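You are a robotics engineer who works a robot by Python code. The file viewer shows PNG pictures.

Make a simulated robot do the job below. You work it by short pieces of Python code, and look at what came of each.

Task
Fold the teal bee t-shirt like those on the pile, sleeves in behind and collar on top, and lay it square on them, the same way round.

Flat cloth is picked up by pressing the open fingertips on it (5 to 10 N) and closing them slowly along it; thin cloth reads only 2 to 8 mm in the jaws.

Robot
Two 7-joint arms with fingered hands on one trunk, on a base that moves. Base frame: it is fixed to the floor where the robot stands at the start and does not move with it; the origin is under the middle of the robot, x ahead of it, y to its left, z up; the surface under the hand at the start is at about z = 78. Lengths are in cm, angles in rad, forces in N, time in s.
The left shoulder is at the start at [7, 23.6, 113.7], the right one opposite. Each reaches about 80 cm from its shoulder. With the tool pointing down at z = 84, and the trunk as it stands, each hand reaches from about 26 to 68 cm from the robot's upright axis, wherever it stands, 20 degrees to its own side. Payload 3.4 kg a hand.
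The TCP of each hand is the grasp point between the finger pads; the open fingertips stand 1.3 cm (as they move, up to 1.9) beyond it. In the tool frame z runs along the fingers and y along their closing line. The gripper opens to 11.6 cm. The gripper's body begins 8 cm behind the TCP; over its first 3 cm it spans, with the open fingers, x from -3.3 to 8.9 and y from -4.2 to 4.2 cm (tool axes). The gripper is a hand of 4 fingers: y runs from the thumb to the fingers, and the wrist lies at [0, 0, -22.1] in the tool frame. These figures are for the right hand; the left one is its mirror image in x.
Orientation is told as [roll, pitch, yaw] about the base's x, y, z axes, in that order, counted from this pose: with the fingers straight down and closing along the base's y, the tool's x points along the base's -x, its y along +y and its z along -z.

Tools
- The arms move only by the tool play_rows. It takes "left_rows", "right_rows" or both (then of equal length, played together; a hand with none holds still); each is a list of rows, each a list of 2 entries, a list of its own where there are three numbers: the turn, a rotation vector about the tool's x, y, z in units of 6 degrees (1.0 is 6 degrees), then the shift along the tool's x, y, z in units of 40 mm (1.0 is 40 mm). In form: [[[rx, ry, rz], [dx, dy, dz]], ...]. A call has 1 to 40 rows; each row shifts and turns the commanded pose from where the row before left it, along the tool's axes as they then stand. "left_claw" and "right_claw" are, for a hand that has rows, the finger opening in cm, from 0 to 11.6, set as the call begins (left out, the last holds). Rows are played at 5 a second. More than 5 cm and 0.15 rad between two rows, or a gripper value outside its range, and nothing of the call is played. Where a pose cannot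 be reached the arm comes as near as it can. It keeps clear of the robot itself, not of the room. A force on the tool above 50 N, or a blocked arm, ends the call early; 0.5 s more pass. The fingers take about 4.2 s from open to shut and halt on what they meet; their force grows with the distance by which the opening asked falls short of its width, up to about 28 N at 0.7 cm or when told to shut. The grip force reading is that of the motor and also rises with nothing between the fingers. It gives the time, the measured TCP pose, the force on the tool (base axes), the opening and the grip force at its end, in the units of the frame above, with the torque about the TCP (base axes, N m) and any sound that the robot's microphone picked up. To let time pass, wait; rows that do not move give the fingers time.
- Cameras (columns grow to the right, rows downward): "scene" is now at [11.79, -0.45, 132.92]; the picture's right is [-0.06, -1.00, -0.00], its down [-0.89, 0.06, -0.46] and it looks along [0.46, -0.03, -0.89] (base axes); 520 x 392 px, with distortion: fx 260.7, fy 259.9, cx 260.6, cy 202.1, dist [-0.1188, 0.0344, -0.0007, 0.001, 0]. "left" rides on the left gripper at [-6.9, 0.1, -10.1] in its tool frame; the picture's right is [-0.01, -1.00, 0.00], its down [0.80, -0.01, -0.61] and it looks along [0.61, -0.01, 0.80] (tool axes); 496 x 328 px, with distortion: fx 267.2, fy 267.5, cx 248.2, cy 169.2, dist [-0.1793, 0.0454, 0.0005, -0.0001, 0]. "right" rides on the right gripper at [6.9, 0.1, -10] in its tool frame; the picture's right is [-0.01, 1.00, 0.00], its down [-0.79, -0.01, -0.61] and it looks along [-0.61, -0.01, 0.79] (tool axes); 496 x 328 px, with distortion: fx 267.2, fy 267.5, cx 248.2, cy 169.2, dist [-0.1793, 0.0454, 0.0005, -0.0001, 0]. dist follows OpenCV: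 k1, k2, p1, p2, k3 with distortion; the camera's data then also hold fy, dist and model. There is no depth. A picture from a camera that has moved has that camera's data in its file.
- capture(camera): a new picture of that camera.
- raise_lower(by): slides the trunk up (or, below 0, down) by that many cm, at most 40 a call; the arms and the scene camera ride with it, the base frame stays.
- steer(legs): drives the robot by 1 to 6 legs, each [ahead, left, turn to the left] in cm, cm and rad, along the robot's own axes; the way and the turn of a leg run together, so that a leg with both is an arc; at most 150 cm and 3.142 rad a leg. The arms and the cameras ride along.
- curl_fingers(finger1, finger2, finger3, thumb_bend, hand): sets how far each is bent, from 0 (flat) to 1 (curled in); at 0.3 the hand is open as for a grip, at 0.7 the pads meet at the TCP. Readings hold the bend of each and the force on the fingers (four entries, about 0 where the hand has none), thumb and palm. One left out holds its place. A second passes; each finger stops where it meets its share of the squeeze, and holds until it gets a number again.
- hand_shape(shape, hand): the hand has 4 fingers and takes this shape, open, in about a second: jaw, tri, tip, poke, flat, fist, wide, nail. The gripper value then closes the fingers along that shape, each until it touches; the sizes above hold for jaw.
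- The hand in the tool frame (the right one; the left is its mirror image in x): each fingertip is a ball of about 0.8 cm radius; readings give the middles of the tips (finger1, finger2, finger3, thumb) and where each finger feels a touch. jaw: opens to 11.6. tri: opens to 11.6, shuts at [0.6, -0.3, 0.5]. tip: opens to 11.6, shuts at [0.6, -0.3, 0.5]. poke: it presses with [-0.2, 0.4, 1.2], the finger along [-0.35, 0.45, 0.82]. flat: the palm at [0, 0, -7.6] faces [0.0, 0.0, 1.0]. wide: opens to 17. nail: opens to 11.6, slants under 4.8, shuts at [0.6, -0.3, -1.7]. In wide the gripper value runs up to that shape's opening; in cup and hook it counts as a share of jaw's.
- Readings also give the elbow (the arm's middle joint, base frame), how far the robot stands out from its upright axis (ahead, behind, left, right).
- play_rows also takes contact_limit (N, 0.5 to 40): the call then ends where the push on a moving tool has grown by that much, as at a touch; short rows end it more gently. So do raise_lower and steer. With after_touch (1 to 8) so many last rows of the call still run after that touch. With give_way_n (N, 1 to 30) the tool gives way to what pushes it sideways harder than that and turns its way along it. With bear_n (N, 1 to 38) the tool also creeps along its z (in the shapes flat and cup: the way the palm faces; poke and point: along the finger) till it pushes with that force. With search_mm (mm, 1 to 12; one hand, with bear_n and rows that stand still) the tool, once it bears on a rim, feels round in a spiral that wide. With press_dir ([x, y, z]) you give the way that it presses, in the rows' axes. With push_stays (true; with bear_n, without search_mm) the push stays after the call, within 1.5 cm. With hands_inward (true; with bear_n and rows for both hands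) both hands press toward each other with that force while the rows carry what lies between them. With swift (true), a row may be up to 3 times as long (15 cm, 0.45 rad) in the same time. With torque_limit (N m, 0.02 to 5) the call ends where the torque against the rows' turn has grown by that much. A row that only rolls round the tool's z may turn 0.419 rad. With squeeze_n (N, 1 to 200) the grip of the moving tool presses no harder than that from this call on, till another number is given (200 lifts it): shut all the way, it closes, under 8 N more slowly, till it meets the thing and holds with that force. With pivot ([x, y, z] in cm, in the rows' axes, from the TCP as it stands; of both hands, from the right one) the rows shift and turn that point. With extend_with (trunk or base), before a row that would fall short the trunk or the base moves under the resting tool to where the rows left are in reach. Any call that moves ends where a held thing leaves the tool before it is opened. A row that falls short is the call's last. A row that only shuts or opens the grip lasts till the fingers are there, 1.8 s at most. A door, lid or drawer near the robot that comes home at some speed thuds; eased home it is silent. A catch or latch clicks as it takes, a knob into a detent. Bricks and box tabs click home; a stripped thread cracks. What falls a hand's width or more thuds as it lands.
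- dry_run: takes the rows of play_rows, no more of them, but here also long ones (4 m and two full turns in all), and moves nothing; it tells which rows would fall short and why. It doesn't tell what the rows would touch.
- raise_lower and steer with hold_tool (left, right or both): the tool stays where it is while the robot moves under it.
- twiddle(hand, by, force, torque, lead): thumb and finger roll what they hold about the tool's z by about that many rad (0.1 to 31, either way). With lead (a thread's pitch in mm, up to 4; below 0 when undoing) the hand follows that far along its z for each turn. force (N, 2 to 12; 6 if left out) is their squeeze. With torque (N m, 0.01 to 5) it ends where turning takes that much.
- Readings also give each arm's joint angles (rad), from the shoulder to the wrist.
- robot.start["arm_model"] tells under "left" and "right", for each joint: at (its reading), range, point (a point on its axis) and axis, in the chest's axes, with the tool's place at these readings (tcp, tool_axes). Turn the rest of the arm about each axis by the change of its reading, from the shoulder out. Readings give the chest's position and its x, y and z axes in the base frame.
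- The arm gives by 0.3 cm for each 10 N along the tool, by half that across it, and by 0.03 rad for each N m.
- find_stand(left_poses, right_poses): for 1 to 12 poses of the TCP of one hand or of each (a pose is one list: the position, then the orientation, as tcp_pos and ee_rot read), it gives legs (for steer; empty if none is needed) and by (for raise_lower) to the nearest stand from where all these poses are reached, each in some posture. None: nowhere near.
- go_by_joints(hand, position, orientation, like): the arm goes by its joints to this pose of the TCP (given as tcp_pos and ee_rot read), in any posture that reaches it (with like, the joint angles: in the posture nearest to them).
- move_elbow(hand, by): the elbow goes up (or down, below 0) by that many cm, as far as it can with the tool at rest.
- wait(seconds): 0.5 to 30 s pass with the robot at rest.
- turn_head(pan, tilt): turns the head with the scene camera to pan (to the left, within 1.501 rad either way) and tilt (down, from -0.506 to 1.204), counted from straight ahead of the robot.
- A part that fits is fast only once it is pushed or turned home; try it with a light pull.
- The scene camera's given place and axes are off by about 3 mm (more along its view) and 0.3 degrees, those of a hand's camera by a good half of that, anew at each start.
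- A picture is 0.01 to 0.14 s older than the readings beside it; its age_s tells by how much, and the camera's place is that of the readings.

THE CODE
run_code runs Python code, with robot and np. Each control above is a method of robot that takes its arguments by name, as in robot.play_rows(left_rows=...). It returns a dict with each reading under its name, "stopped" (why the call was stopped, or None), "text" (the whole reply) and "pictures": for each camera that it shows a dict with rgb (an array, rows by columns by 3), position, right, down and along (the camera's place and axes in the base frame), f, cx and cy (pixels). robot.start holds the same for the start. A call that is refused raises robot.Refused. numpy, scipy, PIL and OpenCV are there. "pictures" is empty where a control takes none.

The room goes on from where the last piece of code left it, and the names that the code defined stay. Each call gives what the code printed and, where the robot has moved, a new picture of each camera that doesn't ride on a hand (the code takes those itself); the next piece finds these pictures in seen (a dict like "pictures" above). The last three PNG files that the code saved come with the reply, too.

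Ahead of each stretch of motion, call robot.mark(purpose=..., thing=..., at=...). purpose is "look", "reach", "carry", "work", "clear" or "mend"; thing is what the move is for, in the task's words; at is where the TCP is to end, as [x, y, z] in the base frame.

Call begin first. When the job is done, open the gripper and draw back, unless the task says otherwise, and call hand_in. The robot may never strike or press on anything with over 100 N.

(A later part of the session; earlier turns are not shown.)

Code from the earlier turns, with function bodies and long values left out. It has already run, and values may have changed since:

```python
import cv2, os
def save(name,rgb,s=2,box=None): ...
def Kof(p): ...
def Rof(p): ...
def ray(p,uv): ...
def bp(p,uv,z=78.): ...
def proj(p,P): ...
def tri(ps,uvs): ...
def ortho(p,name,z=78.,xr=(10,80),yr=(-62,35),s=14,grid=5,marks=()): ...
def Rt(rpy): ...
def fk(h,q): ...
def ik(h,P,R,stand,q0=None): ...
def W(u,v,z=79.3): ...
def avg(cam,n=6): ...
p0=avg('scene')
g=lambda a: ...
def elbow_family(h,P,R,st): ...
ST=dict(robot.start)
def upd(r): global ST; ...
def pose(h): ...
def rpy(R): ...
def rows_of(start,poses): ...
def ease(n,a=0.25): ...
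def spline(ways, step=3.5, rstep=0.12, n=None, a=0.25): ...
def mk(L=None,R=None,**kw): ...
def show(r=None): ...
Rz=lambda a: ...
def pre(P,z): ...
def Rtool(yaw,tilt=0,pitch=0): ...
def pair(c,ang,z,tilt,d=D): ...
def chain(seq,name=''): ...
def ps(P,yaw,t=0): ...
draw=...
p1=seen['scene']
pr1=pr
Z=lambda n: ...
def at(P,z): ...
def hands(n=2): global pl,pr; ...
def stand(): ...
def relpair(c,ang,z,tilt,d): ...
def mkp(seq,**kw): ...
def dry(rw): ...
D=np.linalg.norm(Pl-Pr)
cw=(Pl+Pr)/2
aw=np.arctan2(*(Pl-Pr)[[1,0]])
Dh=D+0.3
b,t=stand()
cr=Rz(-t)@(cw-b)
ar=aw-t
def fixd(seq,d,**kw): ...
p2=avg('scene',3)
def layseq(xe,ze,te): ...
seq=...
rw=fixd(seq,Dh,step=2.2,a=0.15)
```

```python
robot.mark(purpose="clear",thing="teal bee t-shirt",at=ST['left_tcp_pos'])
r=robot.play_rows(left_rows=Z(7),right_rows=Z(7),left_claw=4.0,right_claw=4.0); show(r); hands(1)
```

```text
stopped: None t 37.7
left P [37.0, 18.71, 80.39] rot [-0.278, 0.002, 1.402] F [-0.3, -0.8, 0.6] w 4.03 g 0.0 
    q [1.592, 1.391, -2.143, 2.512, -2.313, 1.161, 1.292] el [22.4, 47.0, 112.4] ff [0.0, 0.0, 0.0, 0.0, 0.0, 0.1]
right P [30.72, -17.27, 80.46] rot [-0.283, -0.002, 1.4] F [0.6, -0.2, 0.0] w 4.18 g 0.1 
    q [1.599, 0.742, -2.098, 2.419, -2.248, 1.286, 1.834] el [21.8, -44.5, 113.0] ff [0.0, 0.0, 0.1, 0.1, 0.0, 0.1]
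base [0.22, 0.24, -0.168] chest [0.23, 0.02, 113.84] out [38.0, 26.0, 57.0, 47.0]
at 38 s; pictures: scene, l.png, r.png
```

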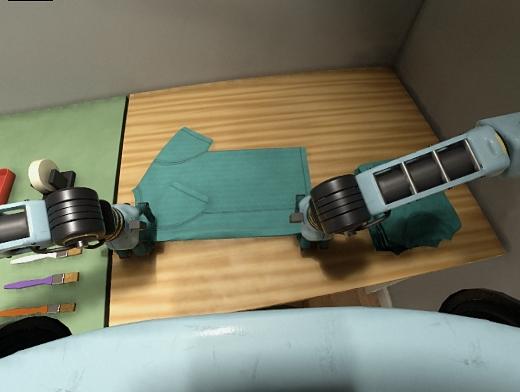

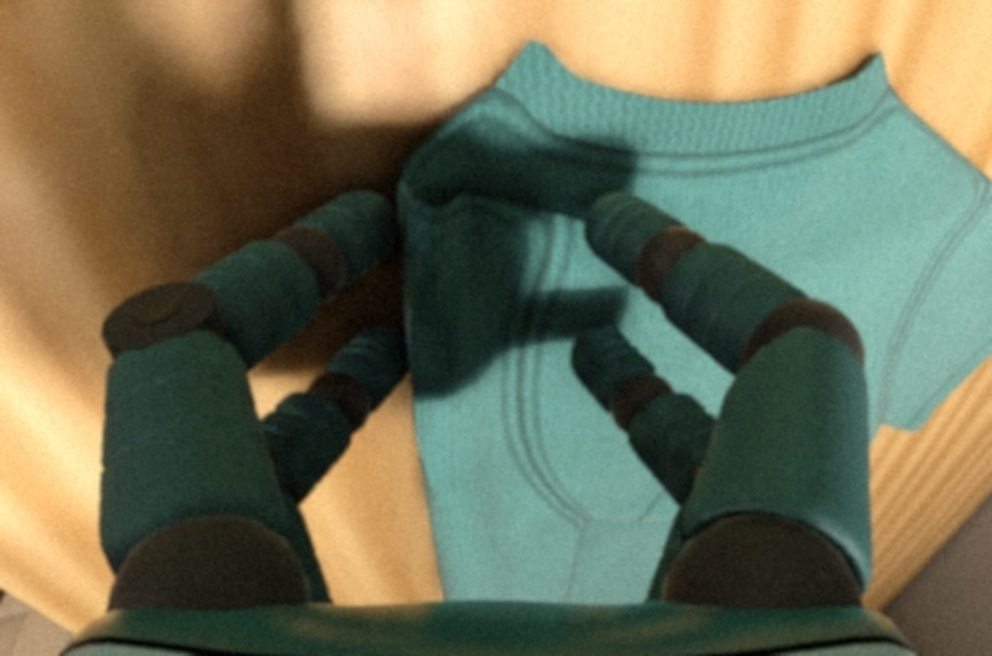

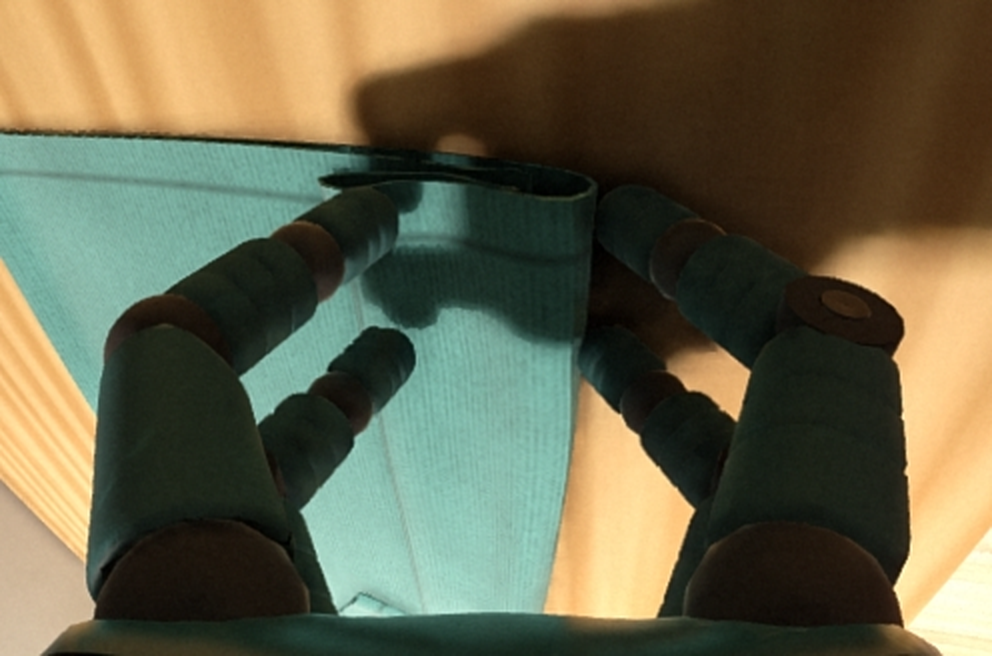

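```python
p4=avg('scene',4)
ortho(p4,'o.png',z=78.3,xr=(22,72),yr=(-30,28),s=22,grid=5)
def bees(p,box):
    x0,y0,x1,y1=box; a=p['rgb'][y0:y1,x0:x1].astype(float)
    w=np.clip((a[...,0]-a[...,2])/(a.sum(2)+1)-0.05,0,None)
    teal=((a[...,1]-a[...,0])>10).astype(np.uint8)
    n,lab,st,cen=cv2.connectedComponentsWithStats((w>0.02).astype(np.uint8))
    out=[]
    for i in range(1,n):
        if 8<st[i,4]<400:
            ys,xs=np.nonzero(lab==i); ww=w[ys,xs]; out.append(((xs*ww).sum()/ww.sum()+x0,(ys*ww).sum()/ww.sum()+y0))
    return sorted(out,key=lambda t:t[0])
b0=bees(p0,(415,186,468,225)); b1=bees(p1,(280,133,328,168)); b2=bees(p2,(382,165,432,202)); print(b0,b1,b2)
bf=bees(p0,(245,138,292,168)); F=bp(p0,bf,78.3); print(F)
for i in range(3):
    try: print(tri([p0,p1,p2],[b0[i],b1[i],b2[i]]))
    except Exception as ex: print(ex)
def per(X): return sum(np.linalg.norm(X[i]-X[(i+1)%3]) for i in range(3))
for z in(81,82,83,84): print(z,per(bp(p0,b0,z))/per(F),per(bp(p2,b2,z))/per(F))
save('p1.png',g(p1['rgb']),8,(245,115,375,225))
```

```text
[(np.float64(427.983723744837), np.float64(212.8387445782051)), (np.float64(431.4337208821376), np.float64(195.37772934291013)), (np.float64(452.73755642259755), np.float64(209.3927237106203)), (np.float64(465.41675064426107), np.float64(189.69666907382688))] [(np.float64(291.89426719297455), np.float64(141.40082990644788)), (np.float64(296.7361289343591), np.float64(156.94423842835943)), (np.float64(313.7636844523681), np.float64(142.982775250533))] [(np.float64(395.2265816832152), np.float64(191.25873641809275)), (np.float64(396.31780031197184), np.float64(174.13232906003185)), (np.float64(417.89628811704085), np.float64(184.61095856465388)), (np.float64(429.3056293038282), np.float64(167.52786198095606))]
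[[56.20641489 -2.07305151 78.3       ]
 [52.2723406  -5.74634692 78.3       ]
 [56.51934952 -8.34732287 78.3       ]]
(array([ 26.83994529, -28.37130132,  98.4496193 ]), [array([ 7.1, -4.5]), array([-3.4, 12.2]), array([ 2.9, -4.8])])
(array([ 28.49949563, -29.80960392,  97.18556959]), [array([3.6, 6.7]), array([-9.5, -8.8]), array([1.4, 6.3])])
(array([ 32.38110075, -43.75869668,  84.51553514]), [array([-0. ,  0.1]), array([-0. , -0.1]), array([-0.,  0.])])
81 1.0494341493095376 1.0449350699045148
82 1.0292216271733765 1.0248594681772436
83 1.0090091050372143 1.004783866449971
84 0.988796582901052 0.9847082647226988
at 38 s; pictures: o.png, p1.png
```

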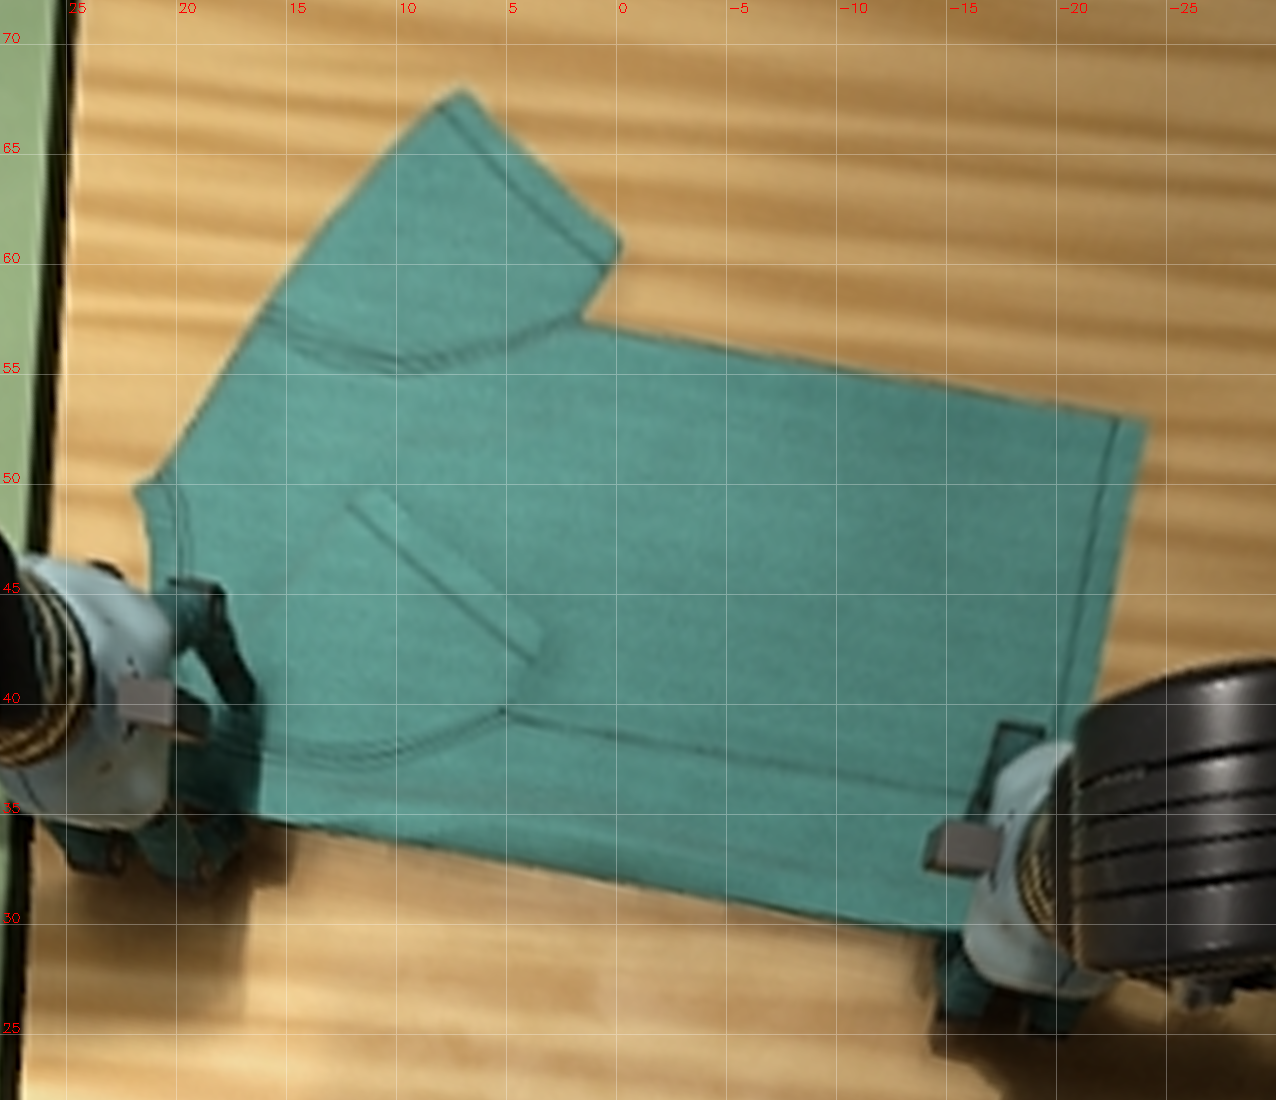

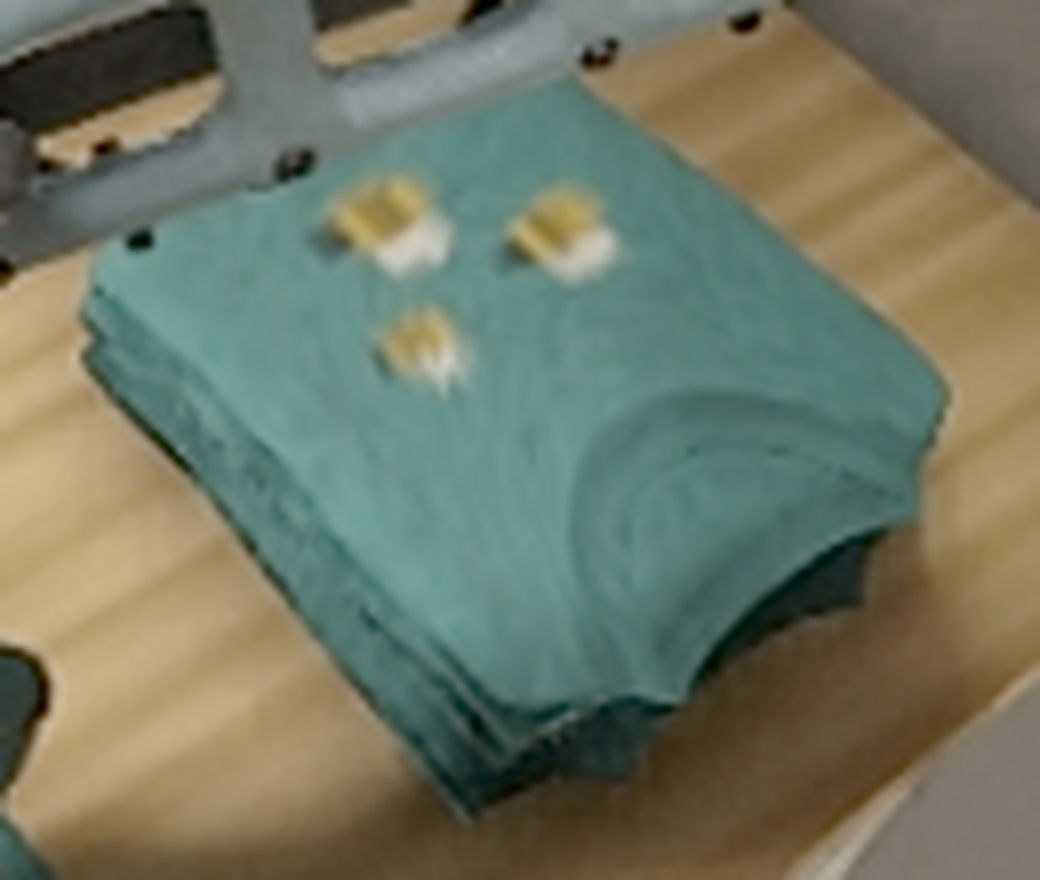

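```python
print(tri([p0,p1,p2],[b0[0],b1[1],b2[0]])); print(tri([p0,p1,p2],[b0[1],b1[0],b2[1]]))
a=ortho(p0,'a.png',z=84,xr=(14,46),yr=(-56,-24),s=28,grid=2)
b_=ortho(p1,'b.png',z=84,xr=(14,46),yr=(-56,-24),s=28,grid=2)
c_=ortho(pr1,'c.png',z=84,xr=(14,46),yr=(-56,-24),s=28,grid=2)
```

```text
(array([ 32.13402849, -37.85128954,  84.18526719]), [array([ 0., -0.]), array([0., 0.]), array([-0.,  0.])])
(array([ 36.23340872, -40.1916608 ,  84.28248313]), [array([0. , 0.1]), array([-0. , -0.1]), array([-0., -0.])])
at 38 s; pictures: a.png, b.png, c.png
```

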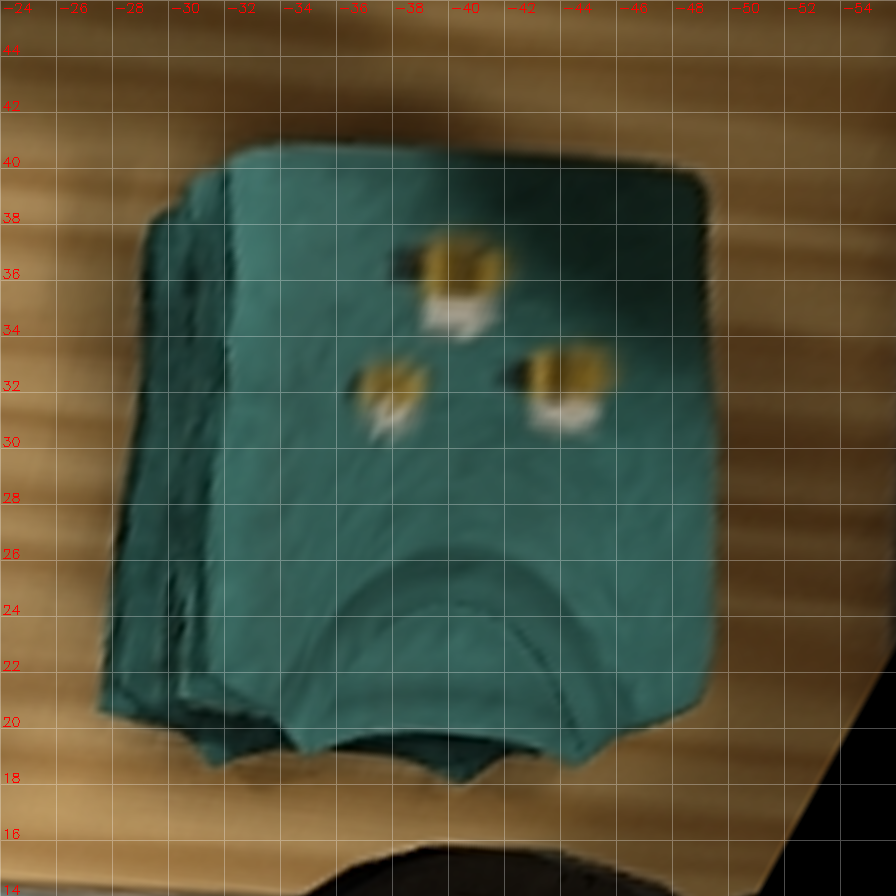

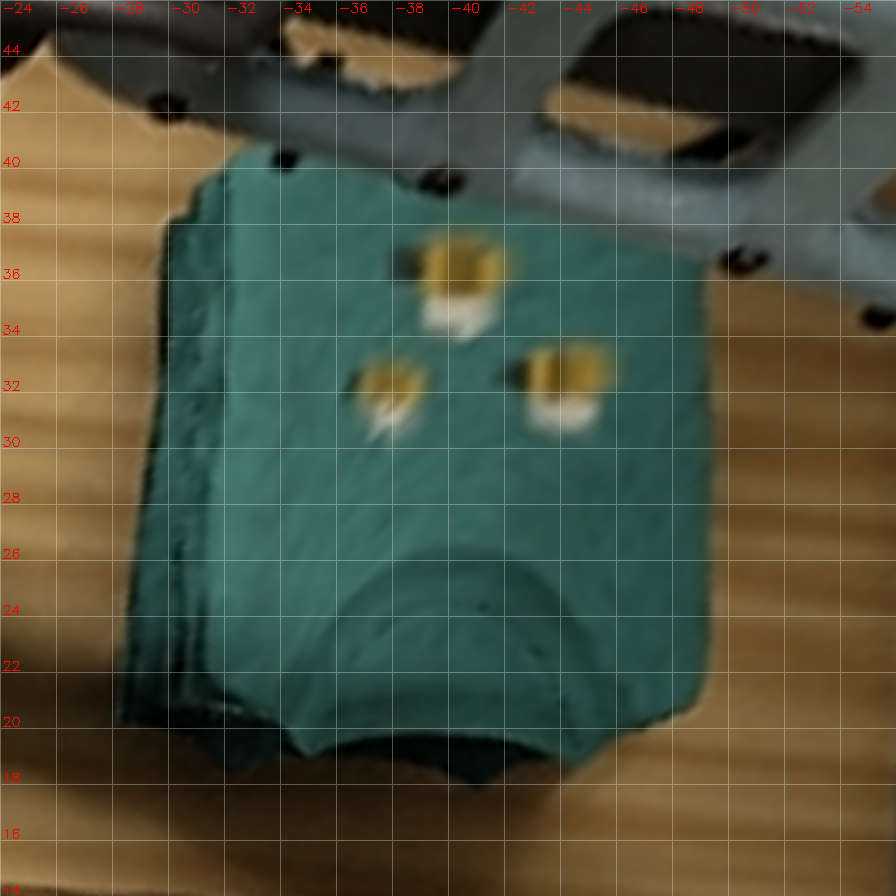

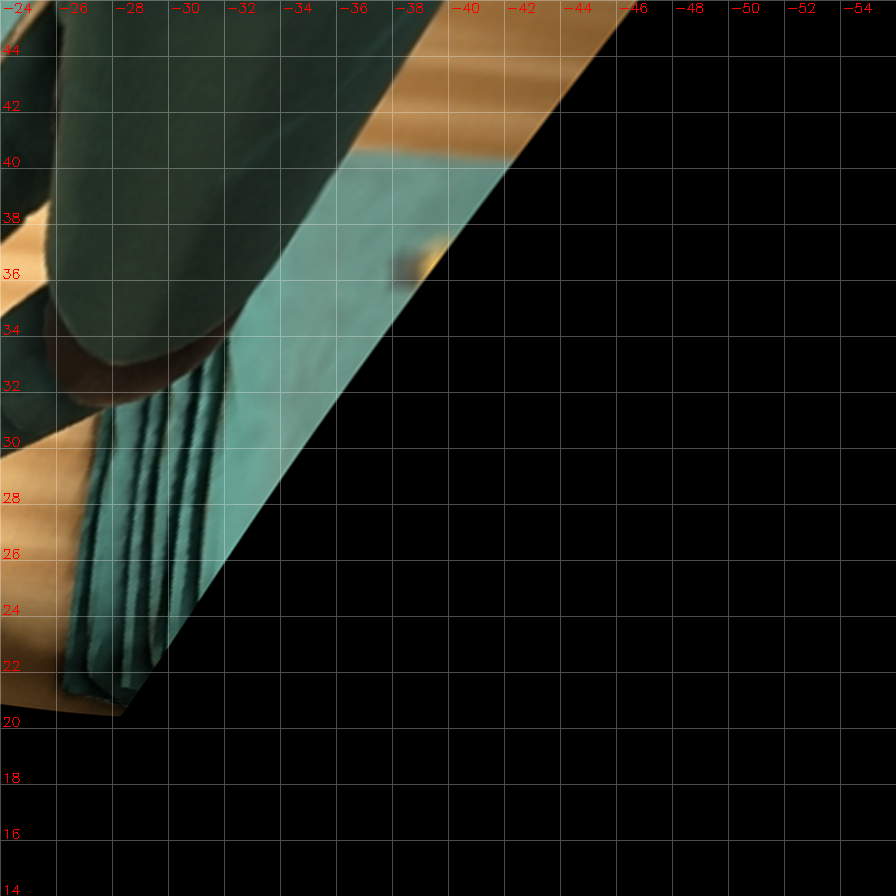

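```python
th=np.radians(79.7); A=np.array([np.cos(th),np.sin(th),0]); N=np.array([np.sin(th),-np.cos(th),0])
def na(n,a,z): return N*n+A*a+np.array([0,0,z])
T=np.array([68.0,7.0,0]); Lc=np.array([61.0,-0.4,0]); d_=(Lc-T)/np.linalg.norm(Lc-T); m_=np.array([-d_[1],d_[0],0]); m_*=np.sign(m_[0])
GL=T+3.4*d_-2.4*m_; yL=np.arctan2(m_[0],-m_[1]); GR=na(53.8,-11.4,0); print(GL,yL,GR)
Pl,Pr=pose('left')[0],pose('right')[0]
L=[(Pl+[0.3,0,3.5],Rtool(1.40,-0.26)),(at((Pl+GL)/2,87),Rtool(1.1,-0.1)),(at(GL,83),Rtool(yL))]
R=[(Pr+[0.3,0,3.5],Rtool(1.40,-0.26)),(at((Pr+GR)/2,86.5),Rtool(th,-0.1)),(at(GR,83),Rtool(th))]
ok=dry(mk(L=L+[(at(GL,79.3),Rtool(yL))],R=R+[(at(GR,79.3),Rtool(th))]))
print(robot.wait.__doc__ if False else ST['time_s'])
```

```text
[63.9199963   6.17928703  0.        ] 0.8131687999908694 [ 50.89466979 -20.83584861   0.        ]
14 rows: left hand would fall short: row 1, 2 (row 1: joint 4 at its end (1 is at the shoulder); short by 1.0 cm and 0.0 rad; another posture of the arm reaches the last pose; with extend_with the robot looks for a place from which the rows are in reach)
37.7
at 38 s; pictures: scene
```

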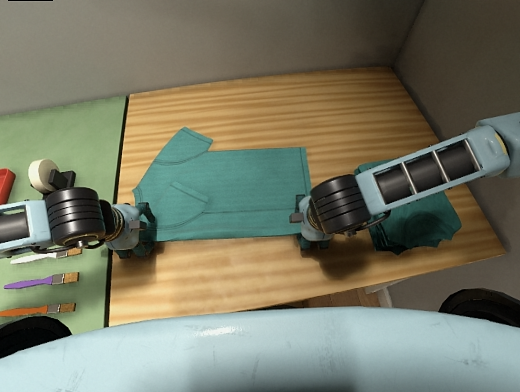

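```python
L=[(Pl+[0.2,0,3.5],Rtool(1.40,-0.14)),(at((Pl+GL)/2,87),Rtool(1.1,-0.04)),(at(GL,83),Rtool(yL))]
R=[(Pr+[0.2,0,3.5],Rtool(1.40,-0.16)),(at((Pr+GR)/2,86.5),Rtool(th,-0.04)),(at(GR,83),Rtool(th))]
ok=dry(mk(L=L+[(at(GL,79.3),Rtool(yL))],R=R+[(at(GR,79.3),Rtool(th))]))
def tips(G,yaw,w,z=78.3):
    R_=Rtool(yaw); return [at(G,z)+R_@np.array([sx*1.9,sy*(w/2+.8),0]) for sx in(-1,1) for sy in(-1,1)]
if ok:
    robot.mark(purpose="reach",thing="teal bee t-shirt",at=[float(v) for v in at(GL,79.5).round(1)])
    r=robot.play_rows(**mk(L=L,R=R)); show(r)
    pl=avg('left',2); pr=avg('right',2); M=tips(GL,yL,3)+tips(GR,th,3)
    draw(pl,M,'l.png'); draw(pr,M,'r.png')
    p5=avg('scene',3); ortho(p5,'o.png',z=78.3,xr=(22,72),yr=(-30,28),s=22,grid=5,marks=M)
```

```text
15 rows: every row is in reach
stopped: None t 41.8
left P [63.81, 6.26, 83.12] rot [-0.002, -0.005, 0.812] F [0.0, -0.7, 0.7] w 4.03 g 0.1 
    q [1.522, 0.281, -1.817, 0.794, -1.428, 1.349, -0.089] el [38.2, 22.5, 111.6] ff [0.1, 0.1, 0.1, 0.0, 0.0, 0.0]
right P [50.87, -20.73, 82.97] rot [0.0, 0.002, 1.395] F [-0.8, -0.2, 0.7] w 4.14 g 0.0 
    q [1.581, 0.457, -1.848, 1.37, -1.51, 1.306, 0.915] el [26.8, -38.2, 113.1] ff [0.1, 0.0, 0.0, 0.1, 0.1, 0.0]
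base [0.22, 0.24, -0.168] chest [0.42, -0.07, 113.59] out [69.0, 26.0, 36.0, 40.0]
at 42 s; pictures: scene, l.png, r.png, o.png
```

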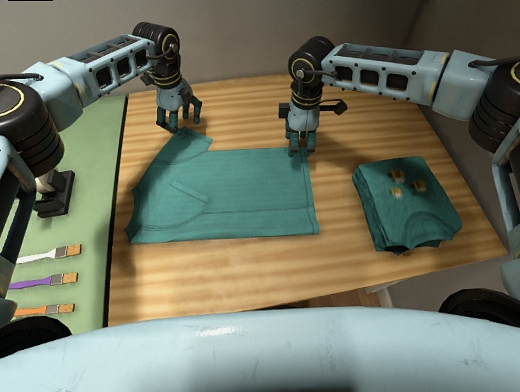

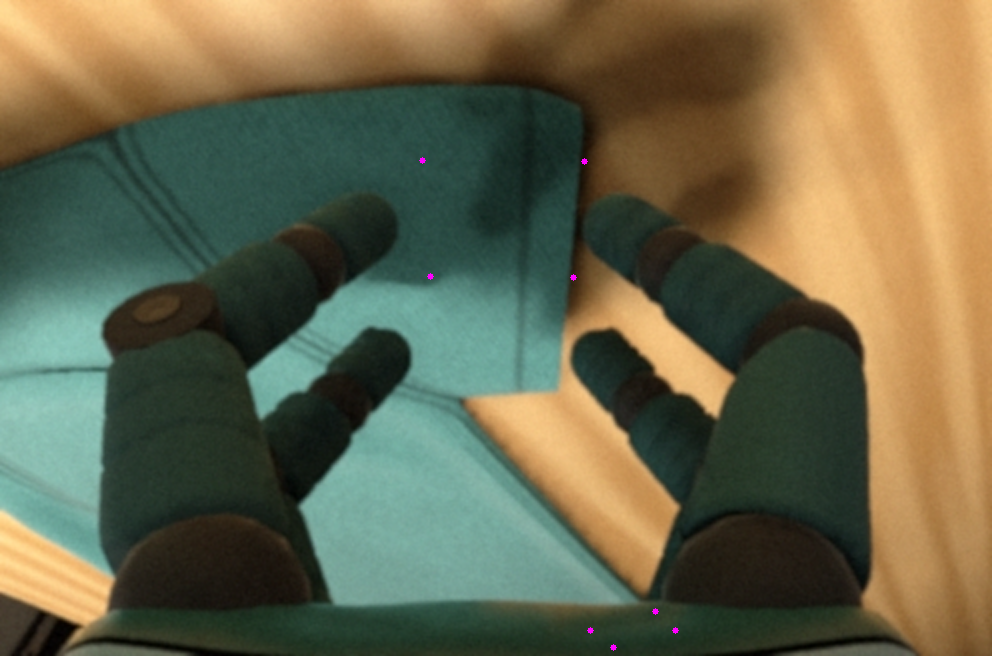

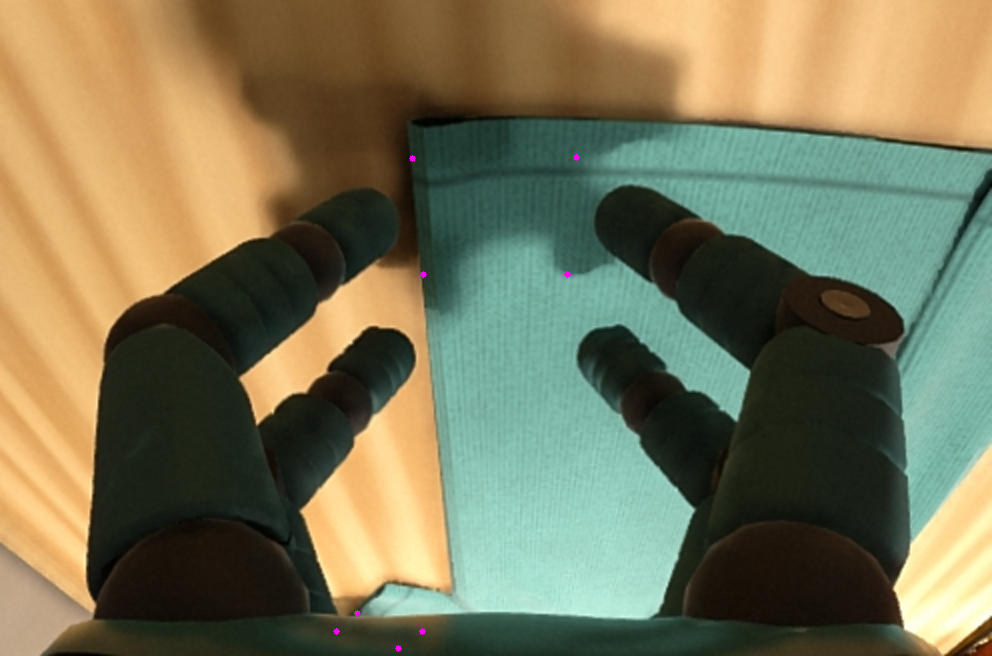

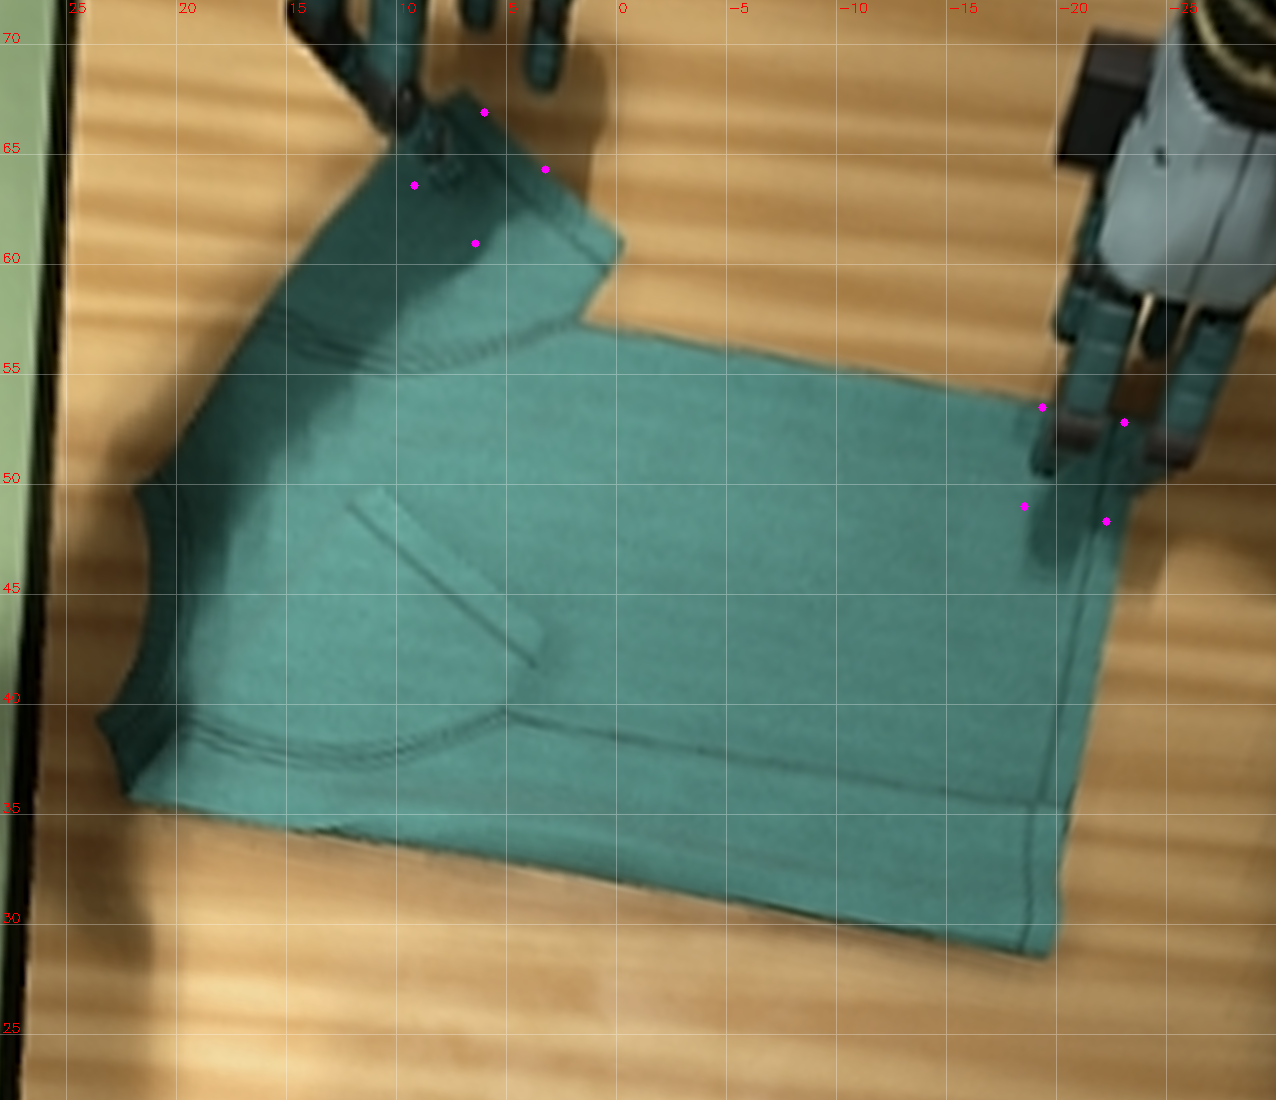

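```python
GL2=GL-0.4*m_; GR2=GR-0.2*N
robot.mark(purpose="reach",thing="teal bee t-shirt",at=[float(v) for v in at(GL2,79.5).round(1)])
r=robot.play_rows(left_claw=3.1,right_claw=3.1,**mk(L=[(at(GL2,79.85),Rtool(yL))],R=[(at(GR2,79.85),Rtool(th))],n=4,a=0.4)); show(r)
r=robot.play_rows(left_rows=Z(4),right_rows=Z(4),bear_n=7); show(r)
if min(r['left_contact_force'][2],r['right_contact_force'][2])>3:
    r=robot.play_rows(left_rows=Z(7),right_rows=Z(7),left_claw=0,right_claw=0,bear_n=7); show(r)
    print(r['left_fingertips'],r['right_fingertips'])
hands(1); p5=avg('scene',3); ortho(p5,'o.png',z=78.3,xr=(22,72),yr=(-30,28),s=22,grid=5)
```

```text
stopped: None t 43.1
left P [63.55, 6.42, 79.84] rot [-0.003, 0.003, 0.812] F [-0.6, -0.3, 0.8] w 3.08 g 0.0 
    q [1.461, 0.264, -1.82, 0.75, -1.435, 1.297, -0.112] el [38.1, 22.1, 109.9] ff [0.0, 0.1, 0.0, 0.1, 0.0, 0.1]
right P [50.71, -20.84, 79.86] rot [0.002, 0.002, 1.388] F [-0.3, -0.7, 0.9] w 3.19 g 0.0 
    q [1.525, 0.442, -1.869, 1.337, -1.539, 1.253, 0.915] el [26.9, -37.8, 111.6] ff [0.0, 0.1, 0.0, 0.0, 0.1, 0.0]
base [0.22, 0.24, -0.168] chest [0.43, -0.07, 113.59] out [68.0, 26.0, 35.0, 40.0]
stopped: None t 44.6
left P [63.57, 6.43, 79.52] rot [-0.002, 0.003, 0.812] F [-0.9, -0.9, 7.1] w 3.12 g 0.1 
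    q [1.447, 0.243, -1.82, 0.707, -1.433, 1.297, -0.133] el [38.0, 21.5, 109.5] ff [0.1, 0.0, 0.0, 0.0, 0.0, 0.1]
right P [50.69, -20.84, 79.44] rot [0.002, 0.002, 1.388] F [-0.1, -2.1, 9.3] w 3.15 g 0.0 
    q [1.513, 0.433, -1.869, 1.316, -1.541, 1.248, 0.904] el [27.0, -37.6, 111.3] ff [0.0, 0.0, 0.0, 0.1, 0.1, 0.0]
base [0.22, 0.24, -0.168] chest [0.2, -0.06, 113.61] out [68.0, 26.0, 34.0, 40.0]
stopped: None t 47.9
left P [63.52, 6.42, 79.65] rot [0.0, 0.007, 0.812] F [0.7, 0.0, 6.1] w 0.0 g 27.9 
    q [1.45, 0.246, -1.819, 0.714, -1.431, 1.3, -0.129] el [38.0, 21.6, 109.6] ff [0.0, 0.0, 0.1, 0.0, 0.0, 0.0]
right P [50.69, -20.8, 79.53] rot [0.002, -0.002, 1.389] F [-0.5, -2.1, 8.4] w 0.0 g 27.8 
    q [1.515, 0.436, -1.868, 1.321, -1.541, 1.248, 0.904] el [27.0, -37.7, 111.3] ff [0.0, 0.0, 0.1, 0.1, 0.0, 0.1]
base [0.22, 0.24, -0.168] chest [0.24, -0.06, 113.6] out [68.0, 26.0, 35.0, 40.0]
[[-1.91, 1.05, 0.51], [1.83, 0.77, 0.63], [1.93, -0.74, 0.57], [-1.7, -0.61, 0.5]] [[1.93, 1.26, 0.47], [-1.94, 0.98, 0.5], [-1.88, -0.54, 0.45], [1.89, -0.38, 0.5]]
at 48 s; pictures: scene, l.png, r.png, o.png
```

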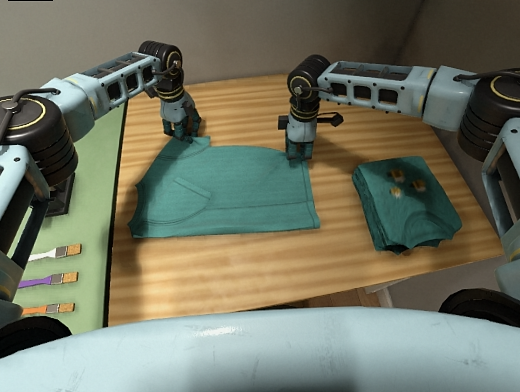

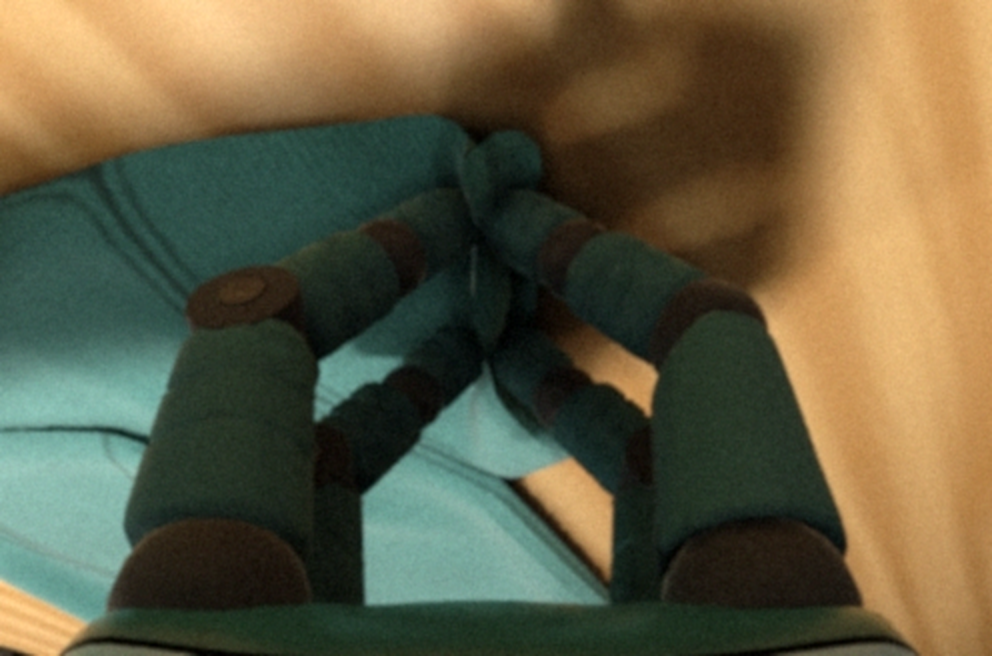

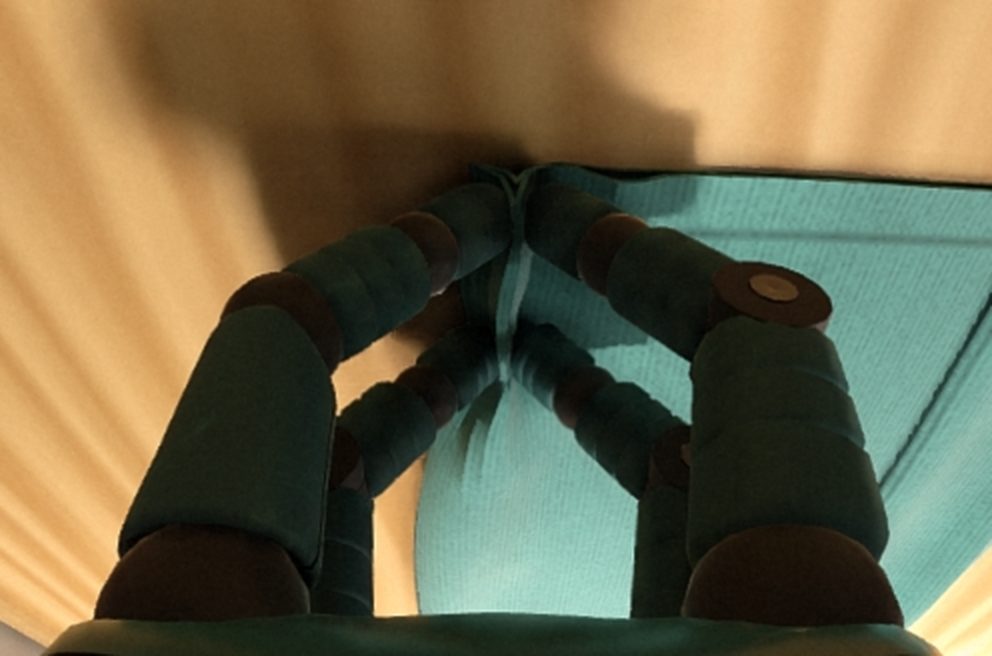

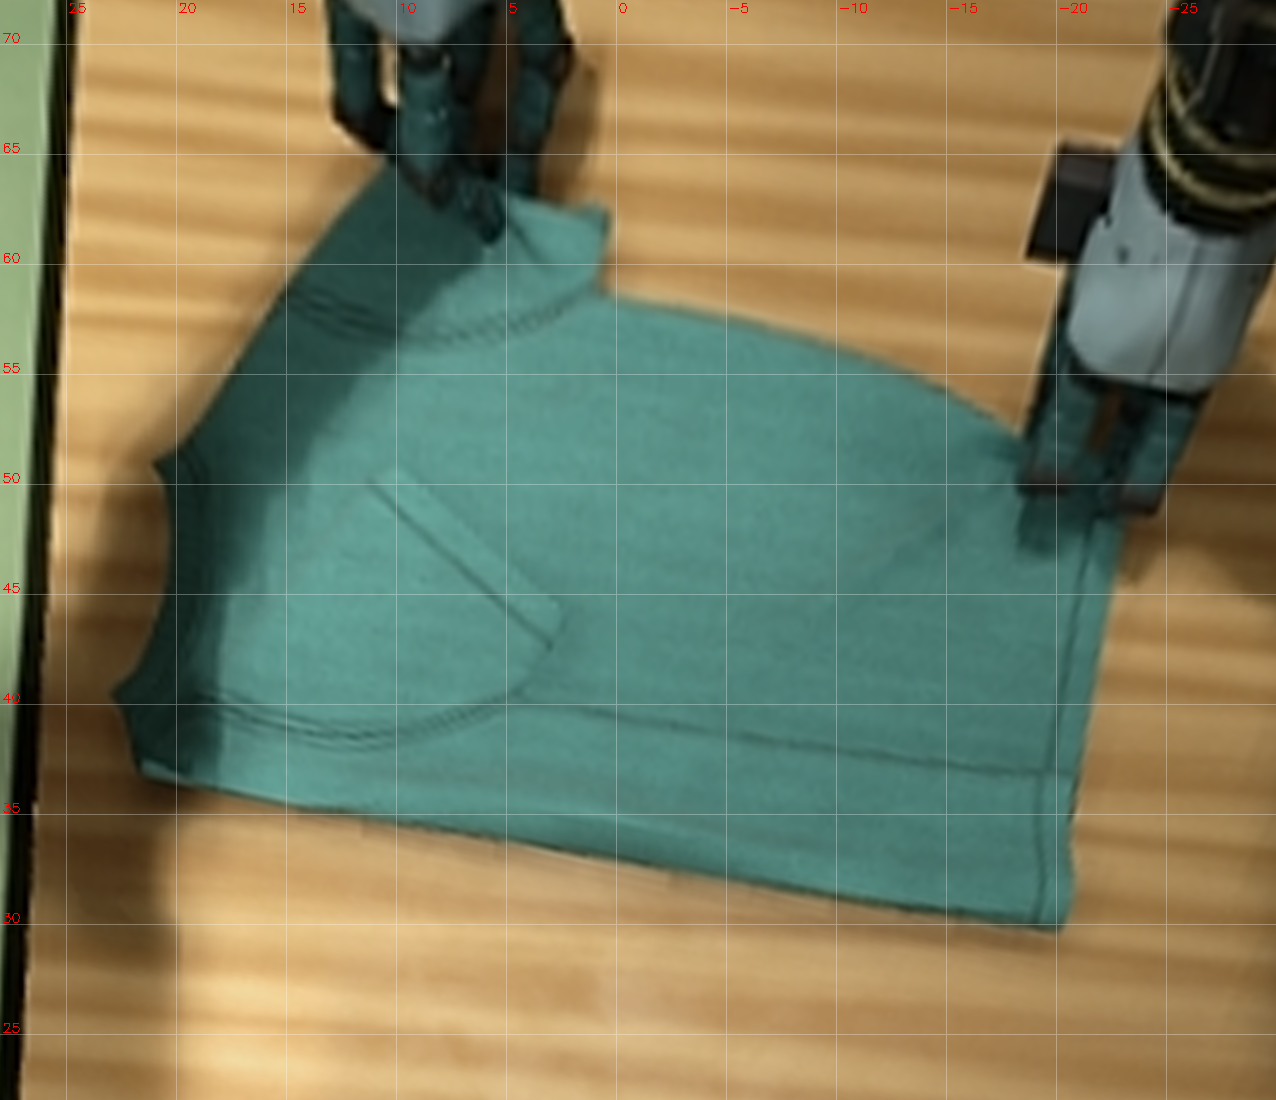

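```python
def arc(h,n1,a1,z1,hh,y0,y1,t1,s):
    P=pose(h)[0]; n0,a0_,z0=P@N,P@A,P[2]; out=[]
    for f in s:
        ph=np.pi*f; k=(1-np.cos(ph))/2
        out.append((na(n0+(n1-n0)*k,a0_+(a1-a0_)*k,z0+(z1-z0)*f+hh*np.sin(ph)),Rtool(y0+(y1-y0)*k,t1*f)))
    return out
s=ease(20,0.2)
Lp=arc('left',41.7,17.4,81.4,8.0,0.812,1.93,-0.4,s); Rp=arc('right',47.1,-11.45,81.0,3.2,th,th,-0.5,s)
rw={'left_rows':rows_of(pose('left'),Lp),'right_rows':rows_of(pose('right'),Rp)}
print(max(np.linalg.norm(x[0]) for x in rw['left_rows'])*6/57.3,[round(np.linalg.norm(a[0]-b[0]),1) for a,b in zip(Lp,Rp)])
if dry(rw):
    robot.mark(purpose="work",thing="teal bee t-shirt",at=[float(v) for v in Lp[-1][0].round(1)])
    r=robot.play_rows(**rw); show(r)
    hands(1); p5=avg('scene',3); ortho(p5,'o.png',z=78.5,xr=(22,72),yr=(-30,28),s=22,grid=5)
```

```text
0.10479909075824567 [np.float64(30.1), np.float64(30.1), np.float64(30.1), np.float64(30.0), np.float64(29.9), np.float64(29.8), np.float64(29.7), np.float64(29.6), np.float64(29.5), np.float64(29.4), np.float64(29.4), np.float64(29.3), np.float64(29.3), np.float64(29.3), np.float64(29.3), np.float64(29.3), np.float64(29.4), np.float64(29.4), np.float64(29.4), np.float64(29.4)]
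20 rows: every row is in reach
stopped: None t 52.9
left P [44.17, 9.69, 81.05] rot [-0.4, -0.005, 1.93] F [-1.3, -1.6, 2.7] w 0.0 g 28.3 
    q [1.6, 0.733, -2.04, 2.173, -2.185, 1.388, 2.112] el [35.3, 34.6, 113.4] ff [0.0, 0.0, 0.1, 0.0, 0.0, 0.0]
right P [44.27, -19.64, 80.72] rot [-0.497, 0.0, 1.389] F [0.6, 0.1, -0.3] w 0.0 g 28.5 
    q [1.581, 0.682, -2.047, 2.08, -2.351, 1.161, 1.682] el [23.0, -43.3, 113.0] ff [0.1, 0.0, 0.0, 0.0, 0.1, 0.1]
base [0.22, 0.24, -0.168] chest [0.3, -0.05, 114.07] out [50.0, 26.0, 47.0, 46.0]
at 55 s; pictures: scene, l.png, r.png, o.png
```

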